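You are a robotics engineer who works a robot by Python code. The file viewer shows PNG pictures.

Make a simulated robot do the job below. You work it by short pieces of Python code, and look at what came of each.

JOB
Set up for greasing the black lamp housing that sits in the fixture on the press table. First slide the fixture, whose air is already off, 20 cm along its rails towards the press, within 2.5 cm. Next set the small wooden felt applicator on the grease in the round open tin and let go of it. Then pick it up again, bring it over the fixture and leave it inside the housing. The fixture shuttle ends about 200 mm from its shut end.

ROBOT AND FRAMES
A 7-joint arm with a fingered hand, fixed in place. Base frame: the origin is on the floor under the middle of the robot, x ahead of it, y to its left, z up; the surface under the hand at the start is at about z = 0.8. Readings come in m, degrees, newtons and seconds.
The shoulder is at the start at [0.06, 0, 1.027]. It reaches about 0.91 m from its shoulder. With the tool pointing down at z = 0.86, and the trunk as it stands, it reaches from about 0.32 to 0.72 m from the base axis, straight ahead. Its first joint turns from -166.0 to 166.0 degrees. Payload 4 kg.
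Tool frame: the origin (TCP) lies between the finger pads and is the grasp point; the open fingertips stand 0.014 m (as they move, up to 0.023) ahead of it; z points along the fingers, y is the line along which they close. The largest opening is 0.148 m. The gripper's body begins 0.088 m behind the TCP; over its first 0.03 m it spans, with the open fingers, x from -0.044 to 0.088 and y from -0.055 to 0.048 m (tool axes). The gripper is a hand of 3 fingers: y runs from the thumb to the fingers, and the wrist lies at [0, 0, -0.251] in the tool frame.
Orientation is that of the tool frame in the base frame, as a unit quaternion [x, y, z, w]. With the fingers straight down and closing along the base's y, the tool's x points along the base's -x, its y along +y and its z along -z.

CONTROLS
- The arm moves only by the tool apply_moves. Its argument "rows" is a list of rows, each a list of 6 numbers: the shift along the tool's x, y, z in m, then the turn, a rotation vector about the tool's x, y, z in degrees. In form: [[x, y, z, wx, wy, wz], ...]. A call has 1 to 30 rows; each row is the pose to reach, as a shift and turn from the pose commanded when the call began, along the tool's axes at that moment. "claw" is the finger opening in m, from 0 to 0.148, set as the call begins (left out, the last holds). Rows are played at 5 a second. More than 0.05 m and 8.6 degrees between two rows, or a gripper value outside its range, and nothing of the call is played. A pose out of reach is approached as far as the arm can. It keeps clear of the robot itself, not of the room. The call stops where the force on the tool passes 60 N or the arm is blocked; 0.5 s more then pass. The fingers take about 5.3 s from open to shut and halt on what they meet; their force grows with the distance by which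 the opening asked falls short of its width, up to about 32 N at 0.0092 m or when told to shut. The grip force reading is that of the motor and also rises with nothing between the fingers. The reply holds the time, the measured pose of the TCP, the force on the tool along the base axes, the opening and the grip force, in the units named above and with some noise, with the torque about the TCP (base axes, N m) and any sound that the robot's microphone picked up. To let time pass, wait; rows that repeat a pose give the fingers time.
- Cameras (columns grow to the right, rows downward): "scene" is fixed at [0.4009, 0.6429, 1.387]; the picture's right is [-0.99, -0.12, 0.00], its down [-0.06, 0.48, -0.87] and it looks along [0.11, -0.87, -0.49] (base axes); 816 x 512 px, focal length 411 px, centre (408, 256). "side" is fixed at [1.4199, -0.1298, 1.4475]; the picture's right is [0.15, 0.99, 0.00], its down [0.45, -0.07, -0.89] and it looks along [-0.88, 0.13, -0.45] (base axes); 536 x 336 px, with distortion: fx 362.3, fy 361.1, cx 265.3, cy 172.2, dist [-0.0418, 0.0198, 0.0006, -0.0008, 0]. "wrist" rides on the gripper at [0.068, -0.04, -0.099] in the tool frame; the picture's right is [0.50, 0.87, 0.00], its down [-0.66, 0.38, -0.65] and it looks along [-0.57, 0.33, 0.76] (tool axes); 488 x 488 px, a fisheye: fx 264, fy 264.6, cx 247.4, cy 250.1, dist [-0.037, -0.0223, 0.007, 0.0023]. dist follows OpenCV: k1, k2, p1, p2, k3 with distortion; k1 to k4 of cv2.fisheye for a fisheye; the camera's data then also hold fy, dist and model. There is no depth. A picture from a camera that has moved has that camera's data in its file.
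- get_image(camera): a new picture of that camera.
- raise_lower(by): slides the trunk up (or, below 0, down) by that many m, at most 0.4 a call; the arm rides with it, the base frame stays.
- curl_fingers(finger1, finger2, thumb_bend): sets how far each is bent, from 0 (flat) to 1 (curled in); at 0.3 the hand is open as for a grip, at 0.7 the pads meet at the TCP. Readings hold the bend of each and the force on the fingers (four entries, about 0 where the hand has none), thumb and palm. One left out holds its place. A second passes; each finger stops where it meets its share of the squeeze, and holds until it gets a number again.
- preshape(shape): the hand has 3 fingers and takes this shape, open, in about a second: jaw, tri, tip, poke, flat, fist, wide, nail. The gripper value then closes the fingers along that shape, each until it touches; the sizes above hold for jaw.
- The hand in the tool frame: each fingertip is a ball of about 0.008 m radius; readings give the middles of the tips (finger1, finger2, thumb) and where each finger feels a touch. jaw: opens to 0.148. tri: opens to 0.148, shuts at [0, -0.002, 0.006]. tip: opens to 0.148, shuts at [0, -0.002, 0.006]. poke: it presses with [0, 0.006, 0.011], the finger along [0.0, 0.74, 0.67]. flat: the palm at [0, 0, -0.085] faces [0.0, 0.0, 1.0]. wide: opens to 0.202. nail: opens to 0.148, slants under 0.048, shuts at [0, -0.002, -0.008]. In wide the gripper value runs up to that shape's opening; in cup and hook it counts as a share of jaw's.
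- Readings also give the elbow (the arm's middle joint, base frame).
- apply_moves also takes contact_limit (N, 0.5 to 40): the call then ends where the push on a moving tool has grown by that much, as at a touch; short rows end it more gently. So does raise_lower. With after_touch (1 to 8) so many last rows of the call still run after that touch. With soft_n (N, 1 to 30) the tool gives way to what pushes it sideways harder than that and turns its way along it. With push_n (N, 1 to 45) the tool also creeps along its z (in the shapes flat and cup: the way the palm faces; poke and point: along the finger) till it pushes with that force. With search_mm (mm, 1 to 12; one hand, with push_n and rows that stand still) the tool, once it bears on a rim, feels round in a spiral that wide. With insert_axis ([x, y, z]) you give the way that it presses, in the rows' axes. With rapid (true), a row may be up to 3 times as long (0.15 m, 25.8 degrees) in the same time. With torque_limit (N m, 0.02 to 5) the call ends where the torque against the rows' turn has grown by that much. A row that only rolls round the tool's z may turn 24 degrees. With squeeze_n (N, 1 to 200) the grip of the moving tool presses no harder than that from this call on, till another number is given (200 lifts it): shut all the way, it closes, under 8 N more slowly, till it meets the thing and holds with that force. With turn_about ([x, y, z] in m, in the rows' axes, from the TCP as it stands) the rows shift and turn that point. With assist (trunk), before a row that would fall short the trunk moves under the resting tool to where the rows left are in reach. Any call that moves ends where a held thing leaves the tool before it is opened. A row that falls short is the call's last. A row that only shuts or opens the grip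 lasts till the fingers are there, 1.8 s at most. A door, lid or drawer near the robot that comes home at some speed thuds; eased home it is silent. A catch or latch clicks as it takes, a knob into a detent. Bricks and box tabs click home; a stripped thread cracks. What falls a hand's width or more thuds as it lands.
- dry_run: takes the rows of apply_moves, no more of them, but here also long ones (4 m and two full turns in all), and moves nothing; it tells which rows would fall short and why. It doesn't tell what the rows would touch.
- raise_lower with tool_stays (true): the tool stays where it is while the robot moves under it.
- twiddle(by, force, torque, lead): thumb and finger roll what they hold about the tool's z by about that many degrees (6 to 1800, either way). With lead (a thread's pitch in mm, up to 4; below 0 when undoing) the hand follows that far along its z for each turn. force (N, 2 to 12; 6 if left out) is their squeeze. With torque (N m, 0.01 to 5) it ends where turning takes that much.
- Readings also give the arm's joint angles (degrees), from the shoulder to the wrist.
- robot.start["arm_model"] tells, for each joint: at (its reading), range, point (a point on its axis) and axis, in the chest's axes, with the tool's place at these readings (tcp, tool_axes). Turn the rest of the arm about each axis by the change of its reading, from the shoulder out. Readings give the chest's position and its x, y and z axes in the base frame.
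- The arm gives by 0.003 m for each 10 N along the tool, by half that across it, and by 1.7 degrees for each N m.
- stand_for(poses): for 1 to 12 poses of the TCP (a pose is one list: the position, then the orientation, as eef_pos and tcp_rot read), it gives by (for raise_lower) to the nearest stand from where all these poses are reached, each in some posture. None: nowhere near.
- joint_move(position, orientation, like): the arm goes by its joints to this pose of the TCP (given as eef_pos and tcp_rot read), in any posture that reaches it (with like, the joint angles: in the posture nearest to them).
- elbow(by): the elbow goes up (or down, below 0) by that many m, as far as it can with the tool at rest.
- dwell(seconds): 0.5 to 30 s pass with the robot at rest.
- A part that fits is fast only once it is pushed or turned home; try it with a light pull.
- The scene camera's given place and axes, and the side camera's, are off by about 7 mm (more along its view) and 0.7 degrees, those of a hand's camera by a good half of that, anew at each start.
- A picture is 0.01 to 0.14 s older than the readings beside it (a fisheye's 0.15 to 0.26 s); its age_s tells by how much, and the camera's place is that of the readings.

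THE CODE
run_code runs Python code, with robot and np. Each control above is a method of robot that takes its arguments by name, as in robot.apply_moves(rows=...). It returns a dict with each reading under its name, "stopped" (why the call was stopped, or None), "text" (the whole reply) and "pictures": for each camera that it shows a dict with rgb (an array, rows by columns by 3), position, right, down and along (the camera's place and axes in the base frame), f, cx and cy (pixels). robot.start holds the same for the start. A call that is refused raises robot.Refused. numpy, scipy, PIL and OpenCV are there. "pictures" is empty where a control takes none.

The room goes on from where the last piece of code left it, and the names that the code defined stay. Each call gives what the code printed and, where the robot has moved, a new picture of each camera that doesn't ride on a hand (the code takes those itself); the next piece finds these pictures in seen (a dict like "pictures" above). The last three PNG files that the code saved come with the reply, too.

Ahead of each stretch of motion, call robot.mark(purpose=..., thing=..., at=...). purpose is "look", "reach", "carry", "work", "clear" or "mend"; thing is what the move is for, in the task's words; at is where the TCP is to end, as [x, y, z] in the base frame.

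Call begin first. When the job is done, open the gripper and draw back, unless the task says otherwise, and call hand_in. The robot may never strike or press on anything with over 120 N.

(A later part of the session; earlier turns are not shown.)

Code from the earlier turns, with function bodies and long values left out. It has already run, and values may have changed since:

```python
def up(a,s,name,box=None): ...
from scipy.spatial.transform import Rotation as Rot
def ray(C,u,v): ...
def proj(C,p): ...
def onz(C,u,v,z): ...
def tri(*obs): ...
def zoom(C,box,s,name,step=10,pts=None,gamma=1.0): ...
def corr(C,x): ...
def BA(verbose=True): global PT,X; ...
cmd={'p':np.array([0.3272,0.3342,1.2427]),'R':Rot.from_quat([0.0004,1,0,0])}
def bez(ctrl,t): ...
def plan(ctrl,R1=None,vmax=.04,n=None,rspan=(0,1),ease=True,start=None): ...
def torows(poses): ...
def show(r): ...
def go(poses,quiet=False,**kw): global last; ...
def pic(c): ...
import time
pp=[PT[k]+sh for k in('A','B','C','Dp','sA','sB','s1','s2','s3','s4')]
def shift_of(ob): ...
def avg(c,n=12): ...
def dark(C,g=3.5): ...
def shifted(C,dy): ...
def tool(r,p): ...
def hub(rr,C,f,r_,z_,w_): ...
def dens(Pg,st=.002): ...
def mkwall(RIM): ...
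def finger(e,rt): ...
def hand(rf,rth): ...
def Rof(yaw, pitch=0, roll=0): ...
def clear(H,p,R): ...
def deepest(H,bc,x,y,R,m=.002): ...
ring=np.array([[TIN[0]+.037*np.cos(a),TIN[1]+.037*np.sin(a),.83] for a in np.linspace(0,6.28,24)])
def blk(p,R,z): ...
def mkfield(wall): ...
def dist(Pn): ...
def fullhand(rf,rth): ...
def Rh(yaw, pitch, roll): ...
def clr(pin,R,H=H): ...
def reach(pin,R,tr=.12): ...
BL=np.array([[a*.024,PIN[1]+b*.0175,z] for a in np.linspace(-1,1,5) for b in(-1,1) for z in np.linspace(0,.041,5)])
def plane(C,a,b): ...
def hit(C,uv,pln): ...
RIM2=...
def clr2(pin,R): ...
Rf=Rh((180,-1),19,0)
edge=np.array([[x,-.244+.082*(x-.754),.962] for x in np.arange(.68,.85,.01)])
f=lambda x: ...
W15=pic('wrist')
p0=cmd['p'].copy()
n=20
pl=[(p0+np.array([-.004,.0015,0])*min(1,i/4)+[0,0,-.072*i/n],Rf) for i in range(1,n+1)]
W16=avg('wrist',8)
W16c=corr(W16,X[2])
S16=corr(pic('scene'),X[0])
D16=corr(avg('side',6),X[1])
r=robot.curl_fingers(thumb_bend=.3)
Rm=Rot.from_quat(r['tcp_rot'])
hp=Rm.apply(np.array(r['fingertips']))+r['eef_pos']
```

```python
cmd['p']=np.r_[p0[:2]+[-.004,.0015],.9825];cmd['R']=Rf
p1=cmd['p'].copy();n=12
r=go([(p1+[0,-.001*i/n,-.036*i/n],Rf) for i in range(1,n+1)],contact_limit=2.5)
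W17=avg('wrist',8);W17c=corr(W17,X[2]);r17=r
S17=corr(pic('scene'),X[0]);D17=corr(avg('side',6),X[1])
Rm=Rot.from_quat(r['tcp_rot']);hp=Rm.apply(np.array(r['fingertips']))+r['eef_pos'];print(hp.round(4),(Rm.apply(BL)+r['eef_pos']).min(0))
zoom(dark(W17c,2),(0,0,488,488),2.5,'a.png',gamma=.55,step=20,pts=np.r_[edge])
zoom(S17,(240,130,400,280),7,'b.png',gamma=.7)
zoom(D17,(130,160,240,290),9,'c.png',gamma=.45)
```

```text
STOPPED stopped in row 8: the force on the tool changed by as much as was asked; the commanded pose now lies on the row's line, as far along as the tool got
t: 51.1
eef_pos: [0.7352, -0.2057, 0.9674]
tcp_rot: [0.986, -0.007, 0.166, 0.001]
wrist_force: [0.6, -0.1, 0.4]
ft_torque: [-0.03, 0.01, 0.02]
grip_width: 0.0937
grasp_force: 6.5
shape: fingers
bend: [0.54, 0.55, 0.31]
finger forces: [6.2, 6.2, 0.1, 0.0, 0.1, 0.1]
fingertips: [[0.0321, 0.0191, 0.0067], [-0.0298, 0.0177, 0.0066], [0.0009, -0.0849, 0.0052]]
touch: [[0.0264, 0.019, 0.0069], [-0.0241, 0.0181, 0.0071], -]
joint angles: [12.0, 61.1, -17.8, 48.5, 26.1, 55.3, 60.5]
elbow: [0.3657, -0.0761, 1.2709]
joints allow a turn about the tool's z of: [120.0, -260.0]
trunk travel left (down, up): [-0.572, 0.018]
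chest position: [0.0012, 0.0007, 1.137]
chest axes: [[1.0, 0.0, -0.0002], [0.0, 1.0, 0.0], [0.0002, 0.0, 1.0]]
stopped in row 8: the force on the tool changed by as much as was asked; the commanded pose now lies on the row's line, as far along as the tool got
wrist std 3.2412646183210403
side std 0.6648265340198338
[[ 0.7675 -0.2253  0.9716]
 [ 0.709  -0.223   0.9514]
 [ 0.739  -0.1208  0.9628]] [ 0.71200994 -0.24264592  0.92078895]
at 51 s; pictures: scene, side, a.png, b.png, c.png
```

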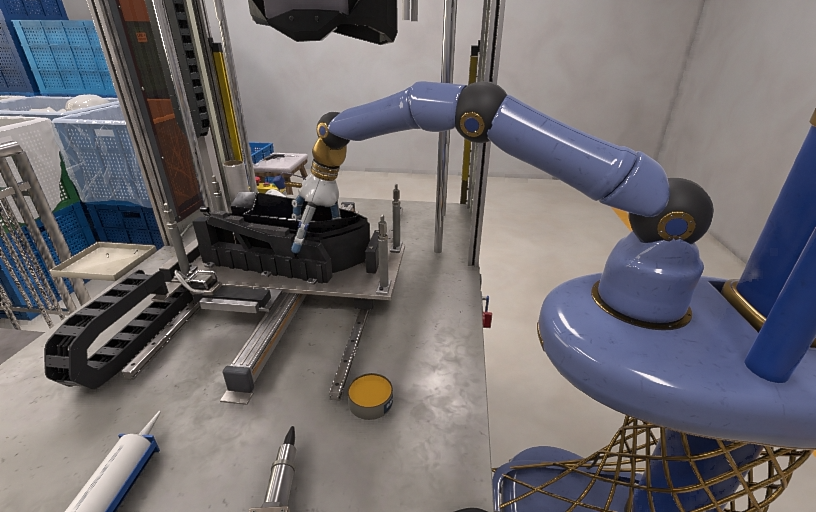

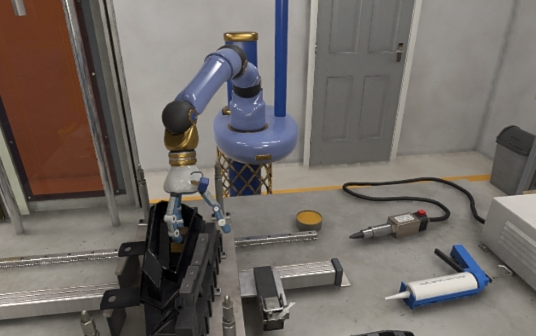

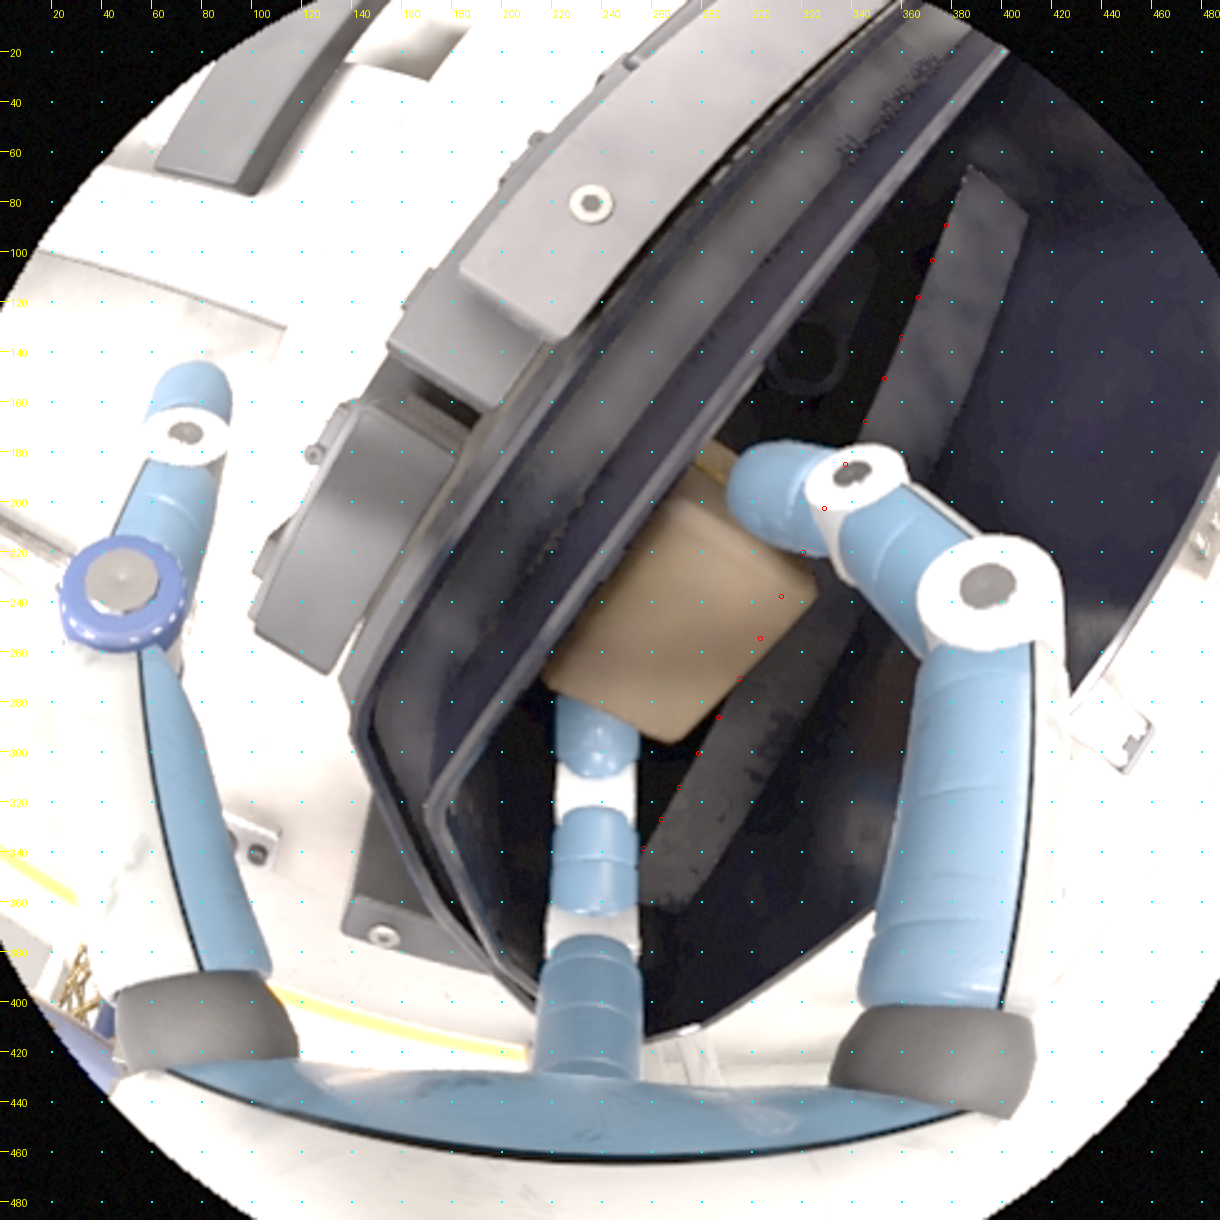

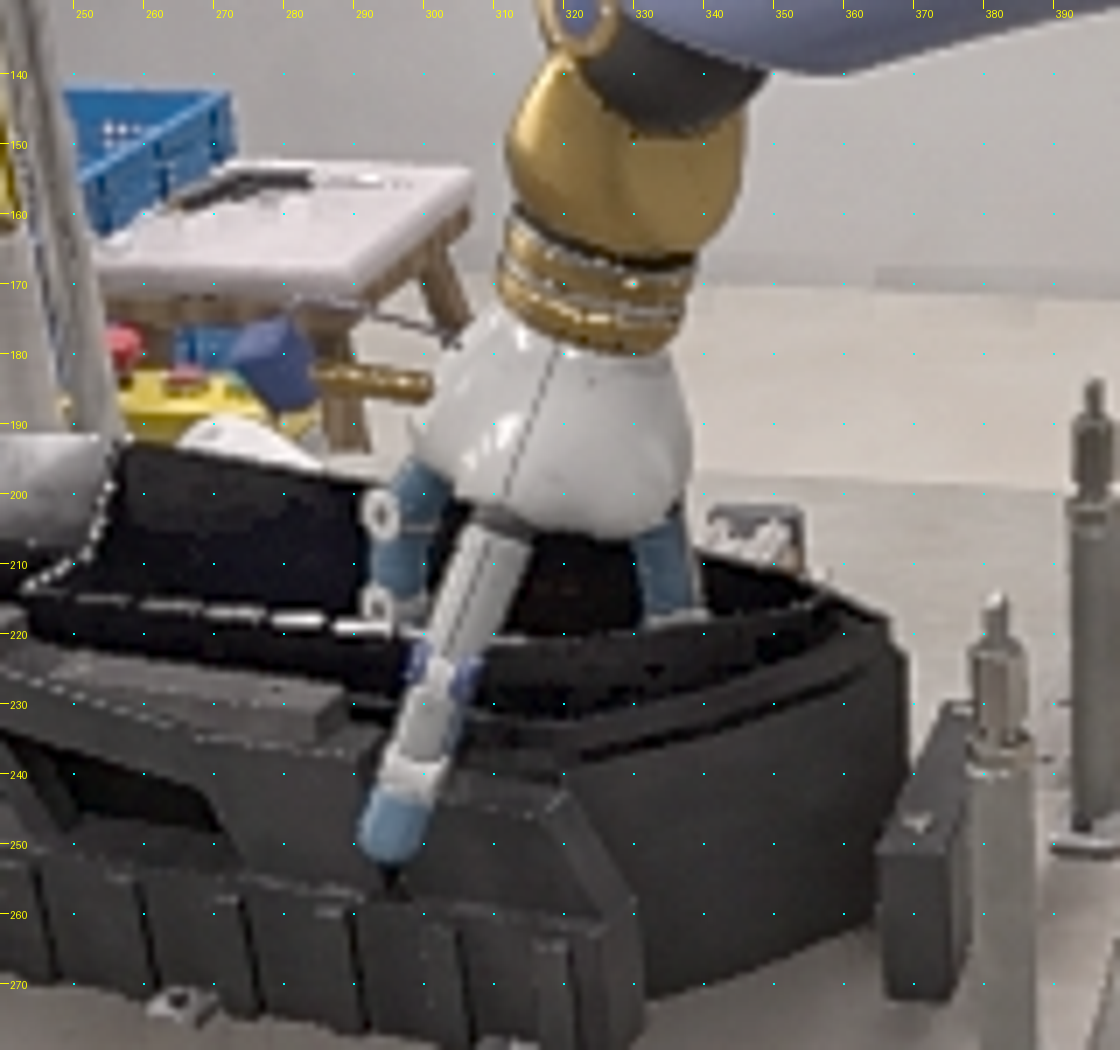

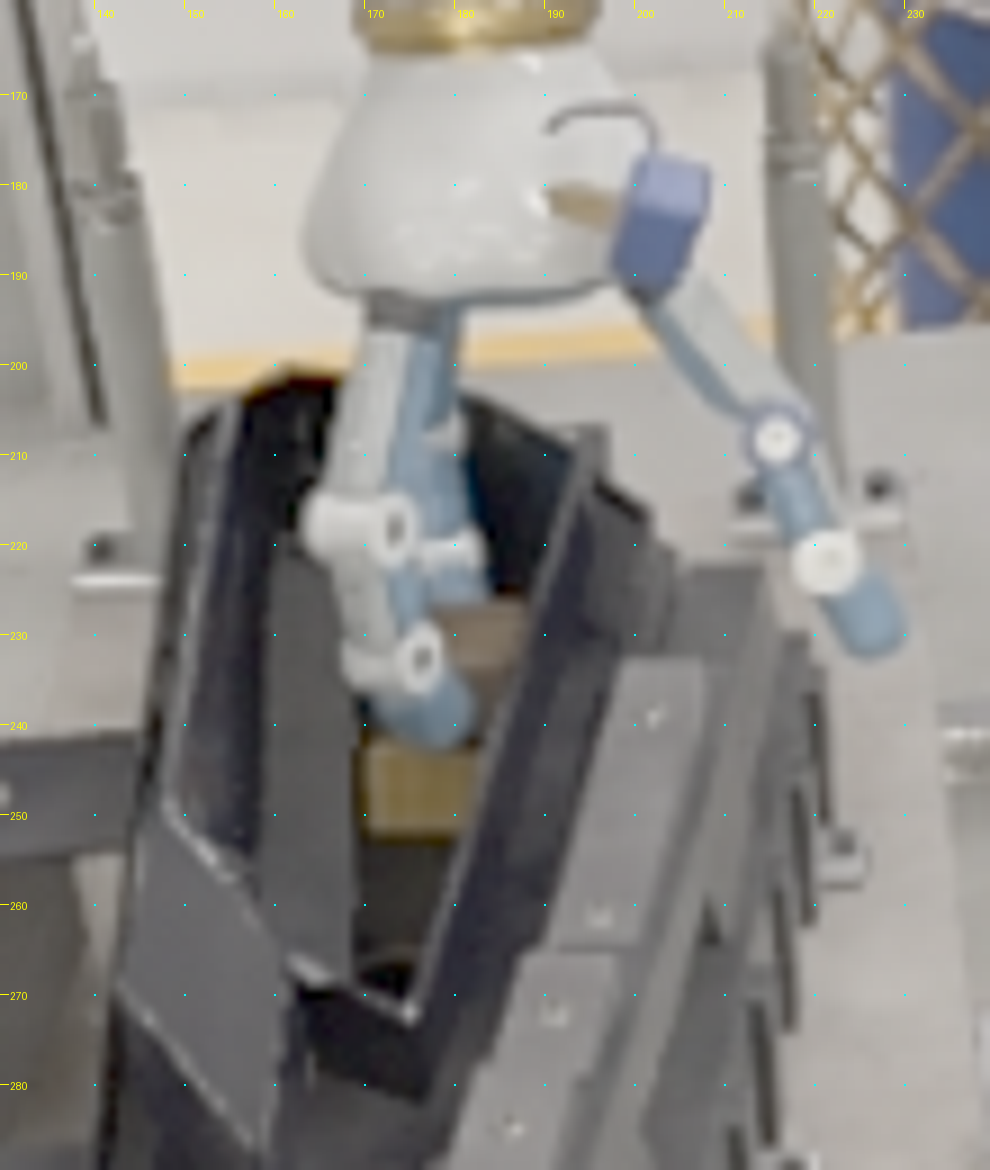

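```python
out=np.array([.60,-.10,1.17])
robot.mark(purpose='clear',thing='wooden felt applicator in the lamp housing',at=[float(x) for x in out])
r=robot.curl_fingers(finger1=.48,finger2=.515);show(r)
W18=avg('wrist',8);W18c=corr(W18,X[2]);r18=r
D18=corr(avg('side',6),X[1])
zoom(dark(W18c,2.5),(100,50,450,420),3,'a.png',gamma=.55,step=20)
zoom(D18,(130,160,240,290),9,'c.png',gamma=.45)
```

```text
t: 52.0
eef_pos: [0.7349, -0.2067, 0.968]
tcp_rot: [0.986, -0.007, 0.166, 0.001]
wrist_force: [0.3, 0.4, -0.5]
mean force: [-0.02, 0.06, -0.27]
ft_torque: [0.0, -0.01, 0.0]
grip_width: 0.1036
grasp_force: 0.0
shape: fingers
bend: [0.48, 0.51, 0.3]
finger forces: [0.0, 0.0, 0.0, 0.0, 0.0, 0.0]
fingertips: [[0.0413, 0.0241, 0.0072], [-0.0363, 0.0206, 0.0055], [0.0003, -0.0872, 0.0054]]
joint angles: [11.8, 60.8, -17.8, 49.2, 26.2, 54.9, 60.4]
elbow: [0.3632, -0.0754, 1.2736]
trunk travel left (down, up): [-0.572, 0.018]
chest position: [0.0012, 0.0007, 1.1371]
chest axes: [[1.0, 0.0, -0.0002], [0.0, 1.0, 0.0], [0.0002, 0.0, 1.0]]
wrist std 3.568063551276296
side std 0.6645566698275324
at 52 s; pictures: scene, side, a.png, c.png
```

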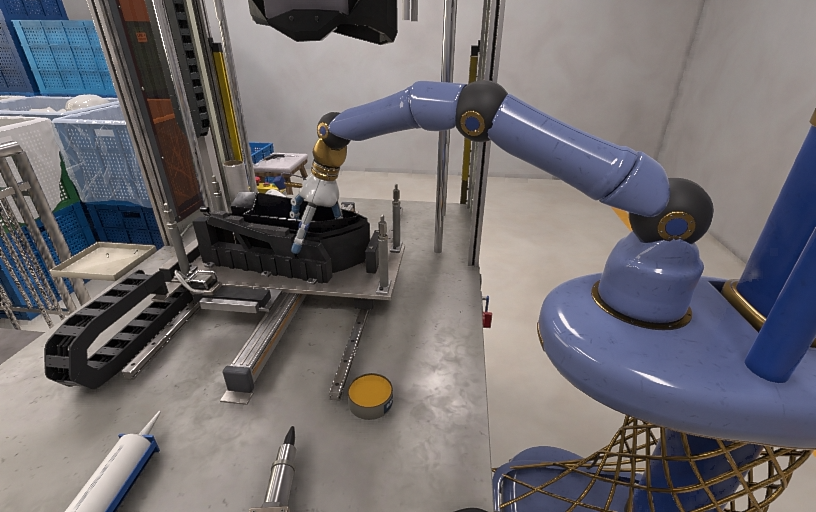

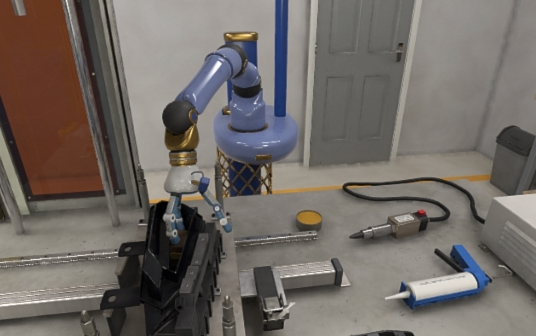

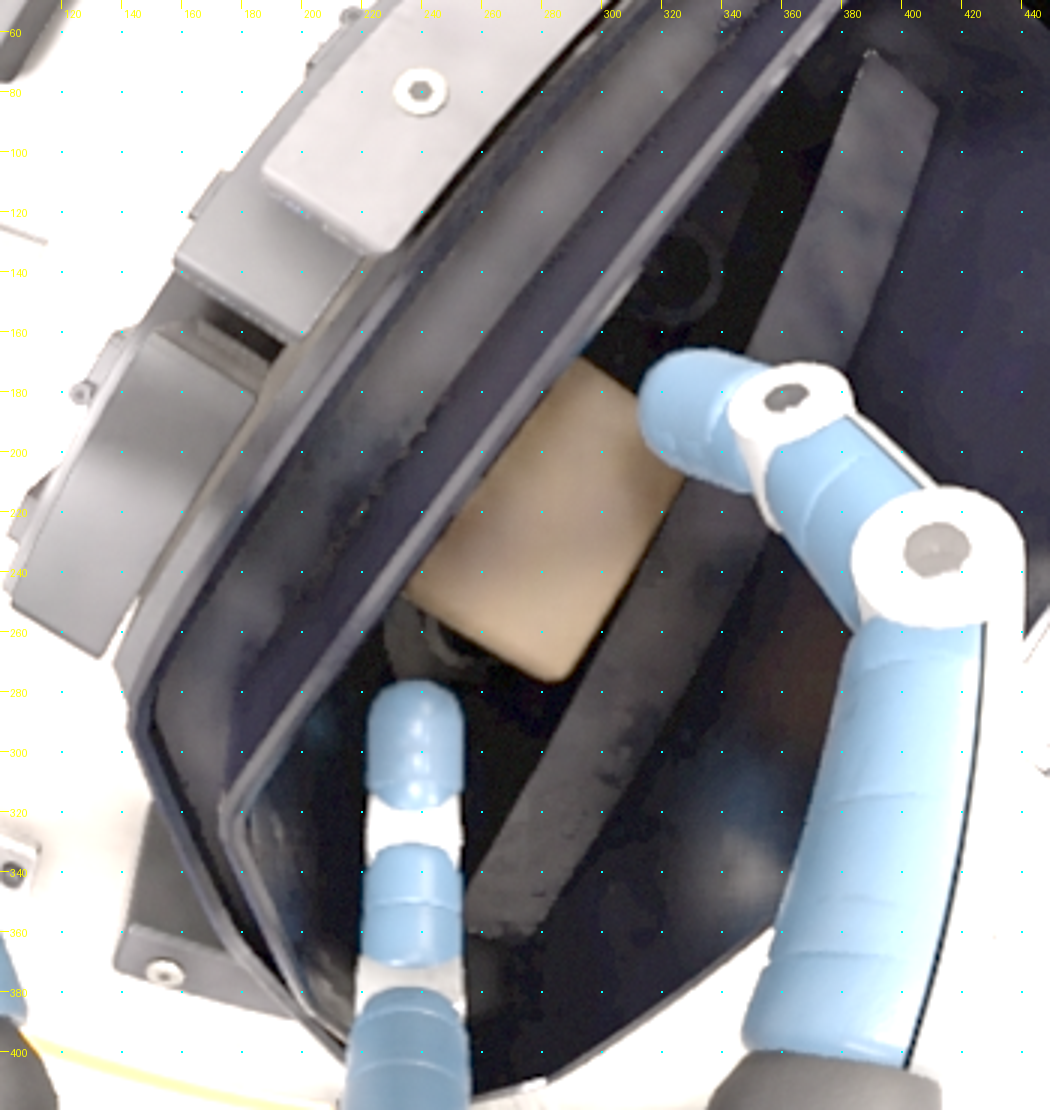

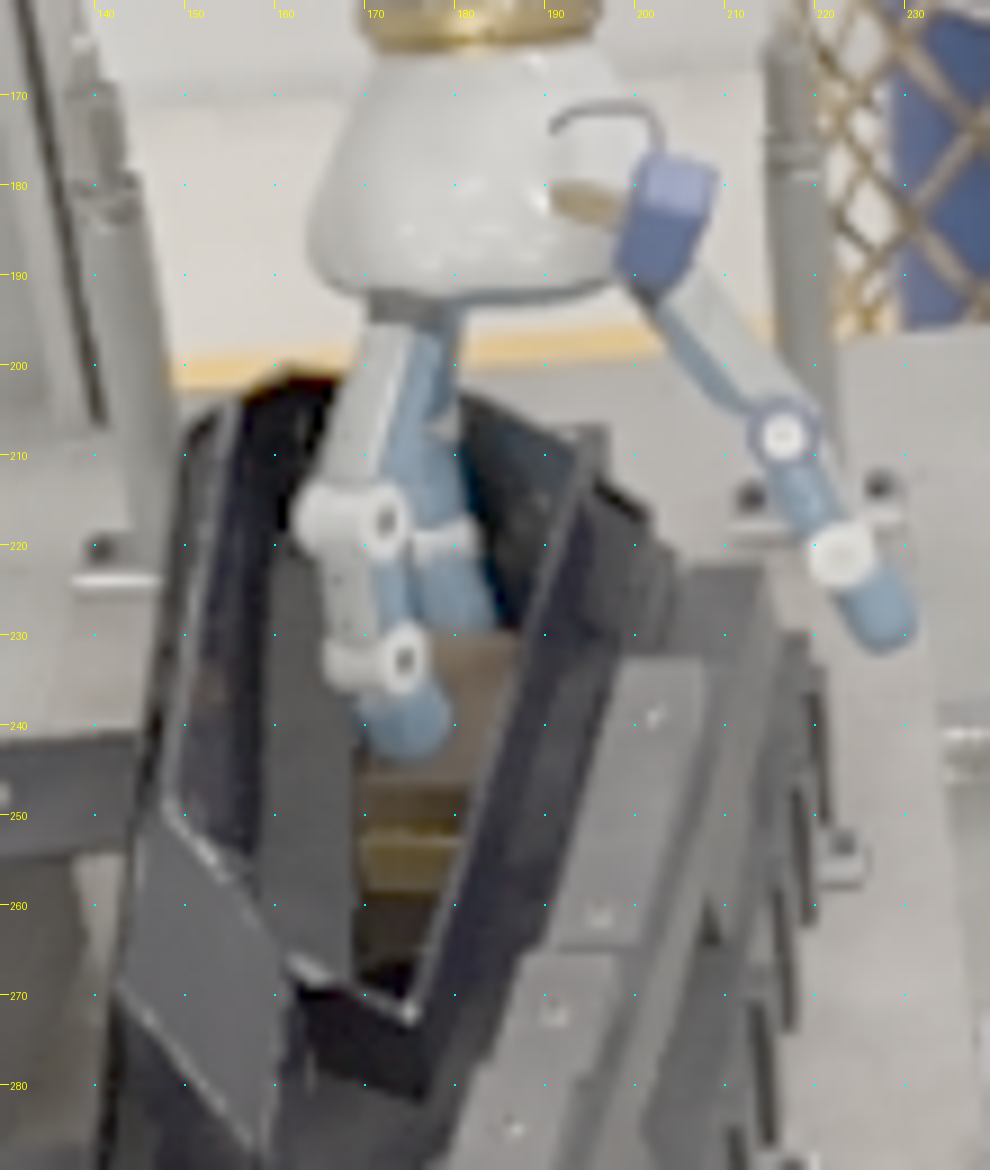

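```python
cmd['R']=Rf
out=np.array([.58,-.03,1.17])
robot.mark(purpose='clear',thing='wooden felt applicator in the lamp housing',at=[float(x) for x in out])
r=go(plan([cmd['p']+[0,0,.08]],n=7),quiet=True);print(r['eef_pos'],r['wrist_force'],r['finger forces'])
time.sleep(.3)
W19=corr(avg('wrist',6),X[2])
if r['stopped'] is None:
    r=go(plan([cmd['p']+[-.03,.02,.09],out],Rh((180,0),5,0),n=13),claw=.148)
time.sleep(.3)
S20=corr(pic('scene'),X[0]);D20=corr(avg('side',6),X[1])
zoom(dark(W19,2),(60,20,460,400),3,'a.png',gamma=.55,step=20)
zoom(S20,(140,150,500,430),4,'b.png',gamma=.7,pts=np.r_[pp,RIM2,ring])
zoom(D20,(70,140,340,336),5,'c.png',gamma=.5,pts=np.r_[pp,RIM2,ring])
```

```text
[0.7353, -0.2073, 1.0463] [-0.5, -0.4, -0.2] [0.0, 0.1, 0.0, 0.0, 0.1, 0.0]
wrist std 3.4232350616759764
t: 56.7
eef_pos: [0.5794, -0.0314, 1.1701]
tcp_rot: [0.999, 0.0, 0.044, 0.0]
wrist_force: [0.4, -0.3, 0.8]
ft_torque: [0.02, -0.02, -0.03]
grip_width: 0.1471
grasp_force: 0.0
shape: jaw
bend: [0.3, 0.3, 0.3]
finger forces: [0.0, 0.0, 0.0, 0.0, 0.0, 0.1]
fingertips: [[0.0723, 0.0405, 0.0056], [-0.071, 0.041, 0.005], [-0.0002, -0.0821, 0.006]]
joint angles: [-11.8, 26.0, -23.3, 73.3, 11.0, 77.8, 79.2]
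elbow: [0.2381, 0.0235, 1.4257]
joints allow a turn about the tool's z of: [100.0, -270.0]
trunk travel left (down, up): [-0.572, 0.018]
chest position: [0.0008, 0.0009, 1.1371]
chest axes: [[1.0, 0.0, 0.0002], [0.0, 1.0, -0.0002], [-0.0002, 0.0002, 1.0]]
side std 0.6645239337270901
at 57 s; pictures: scene, side, a.png, b.png, c.png
```

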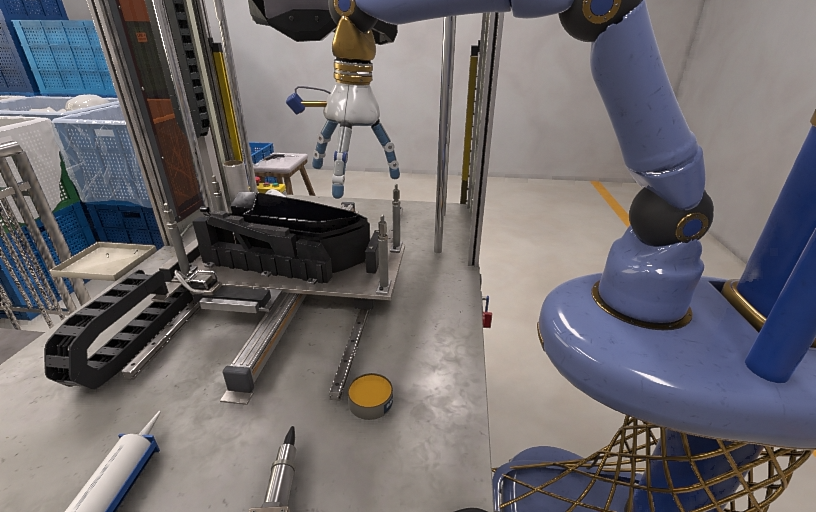

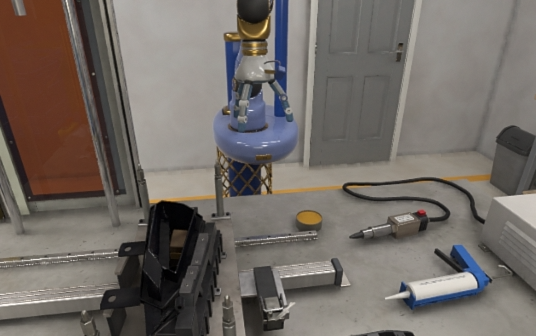

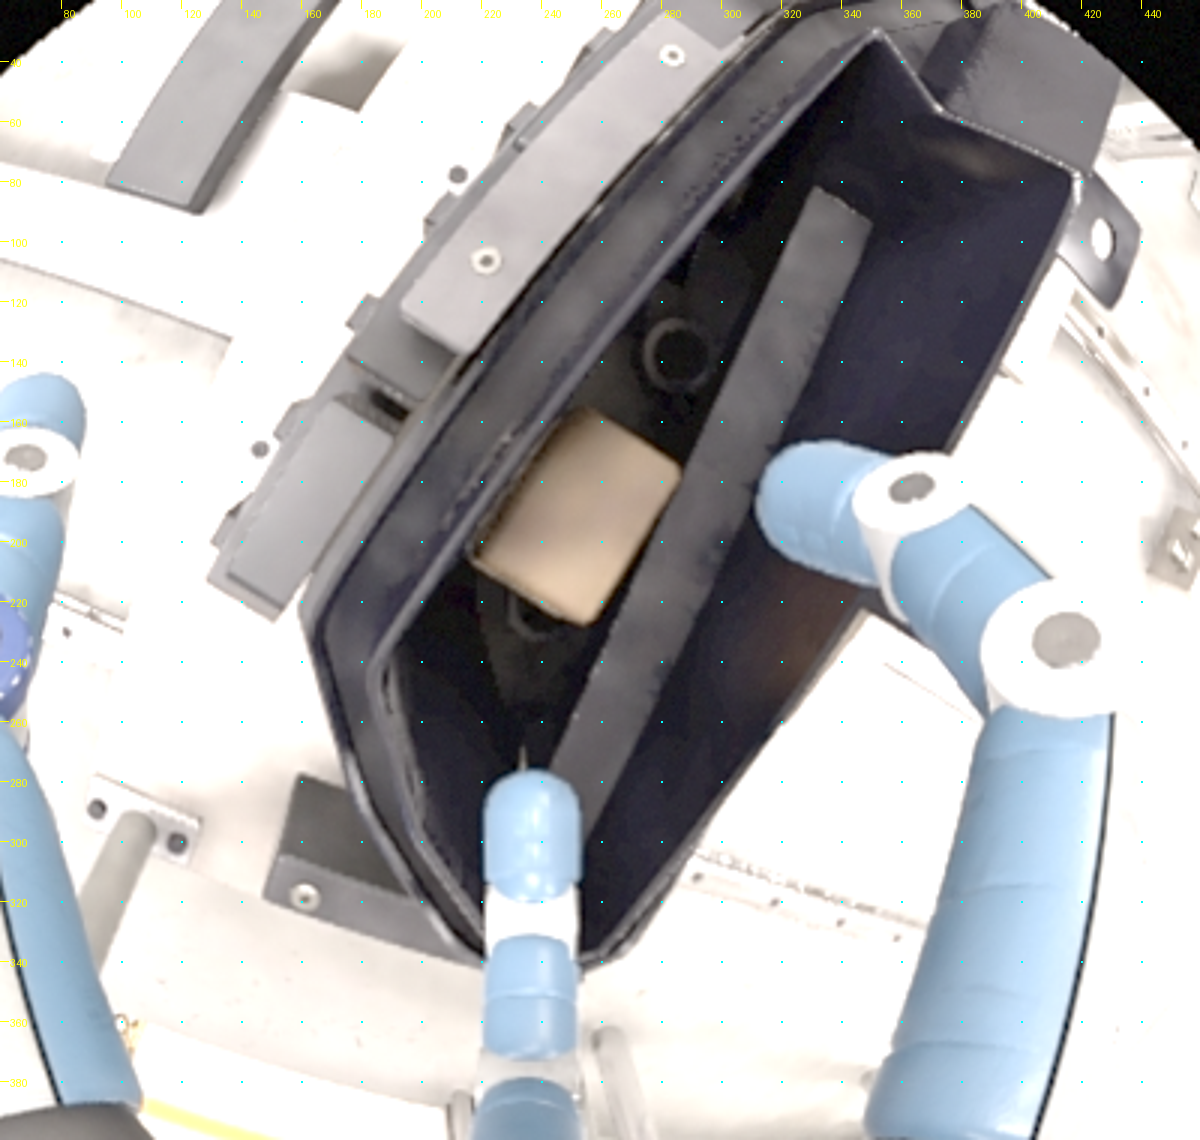

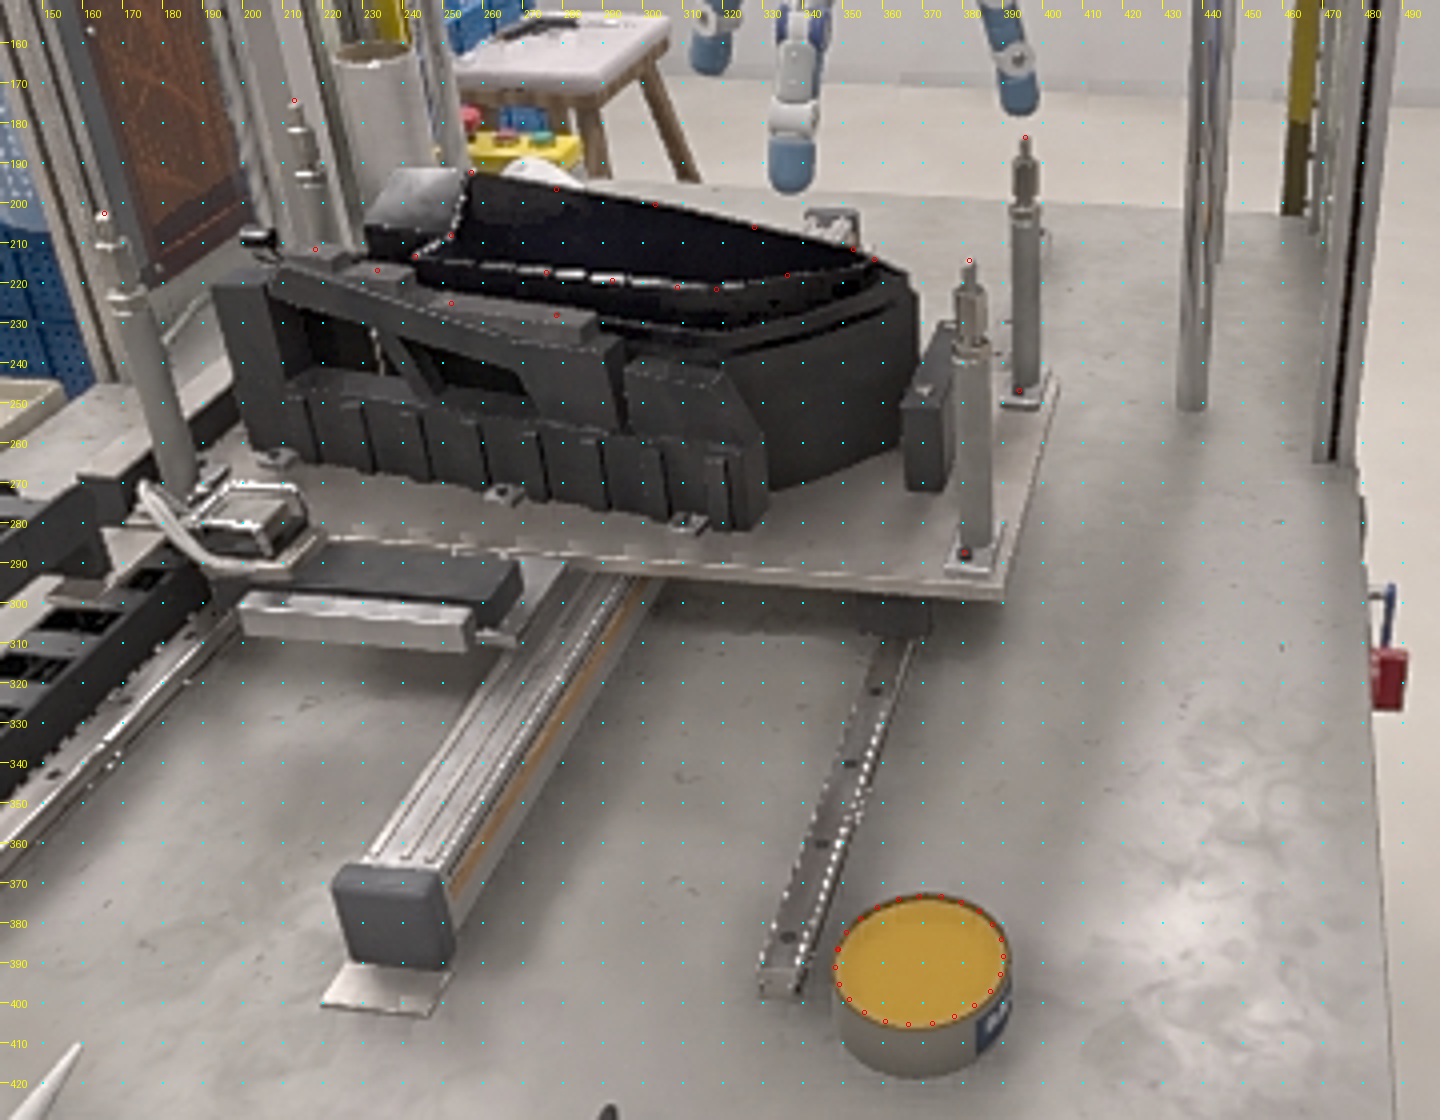

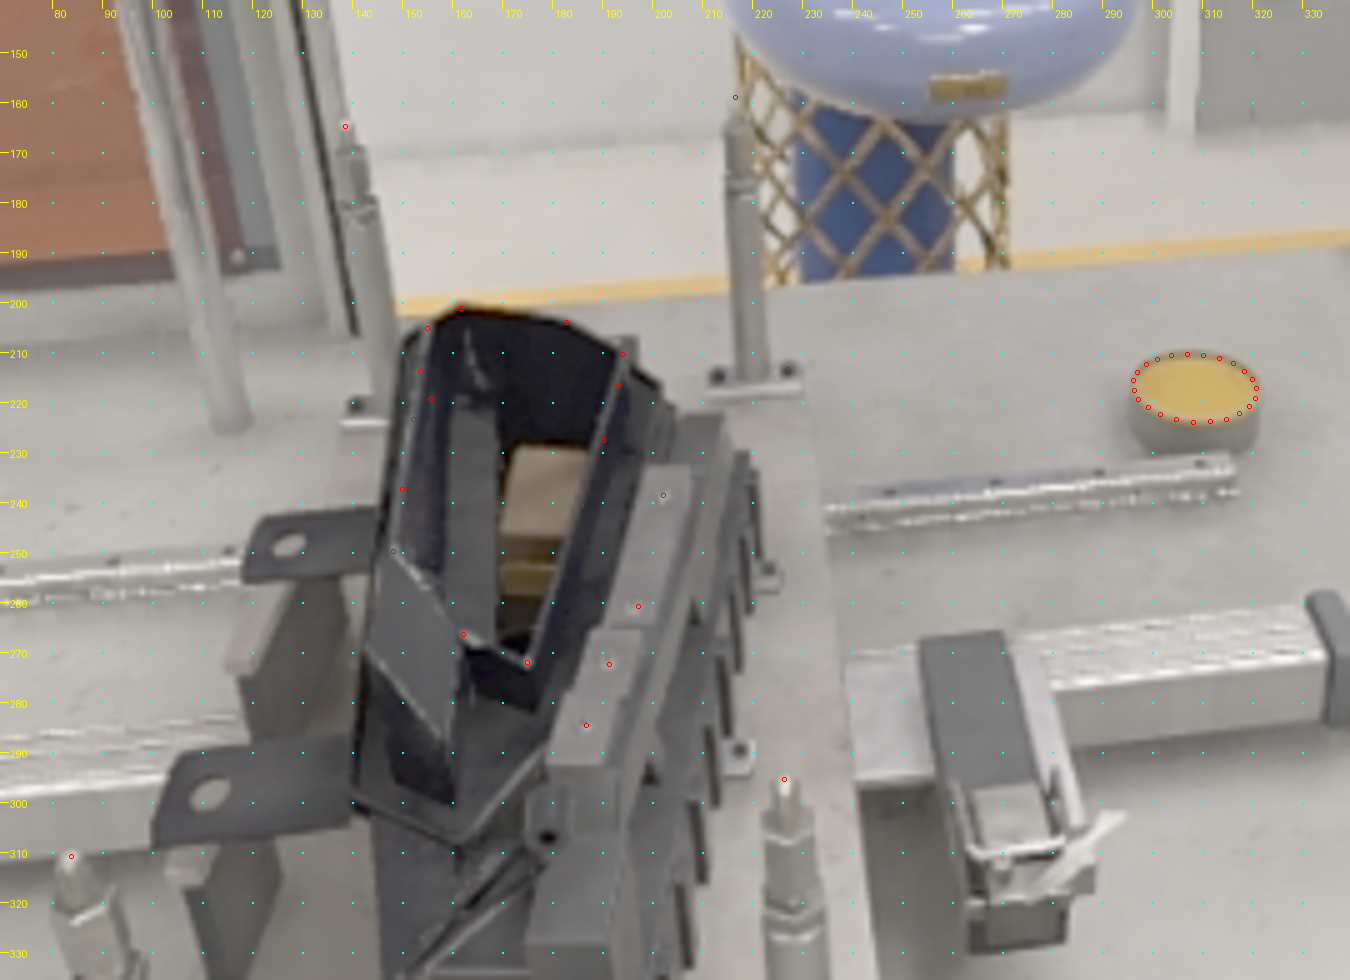

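Request:
hand_in()

```text
Handed in.
```

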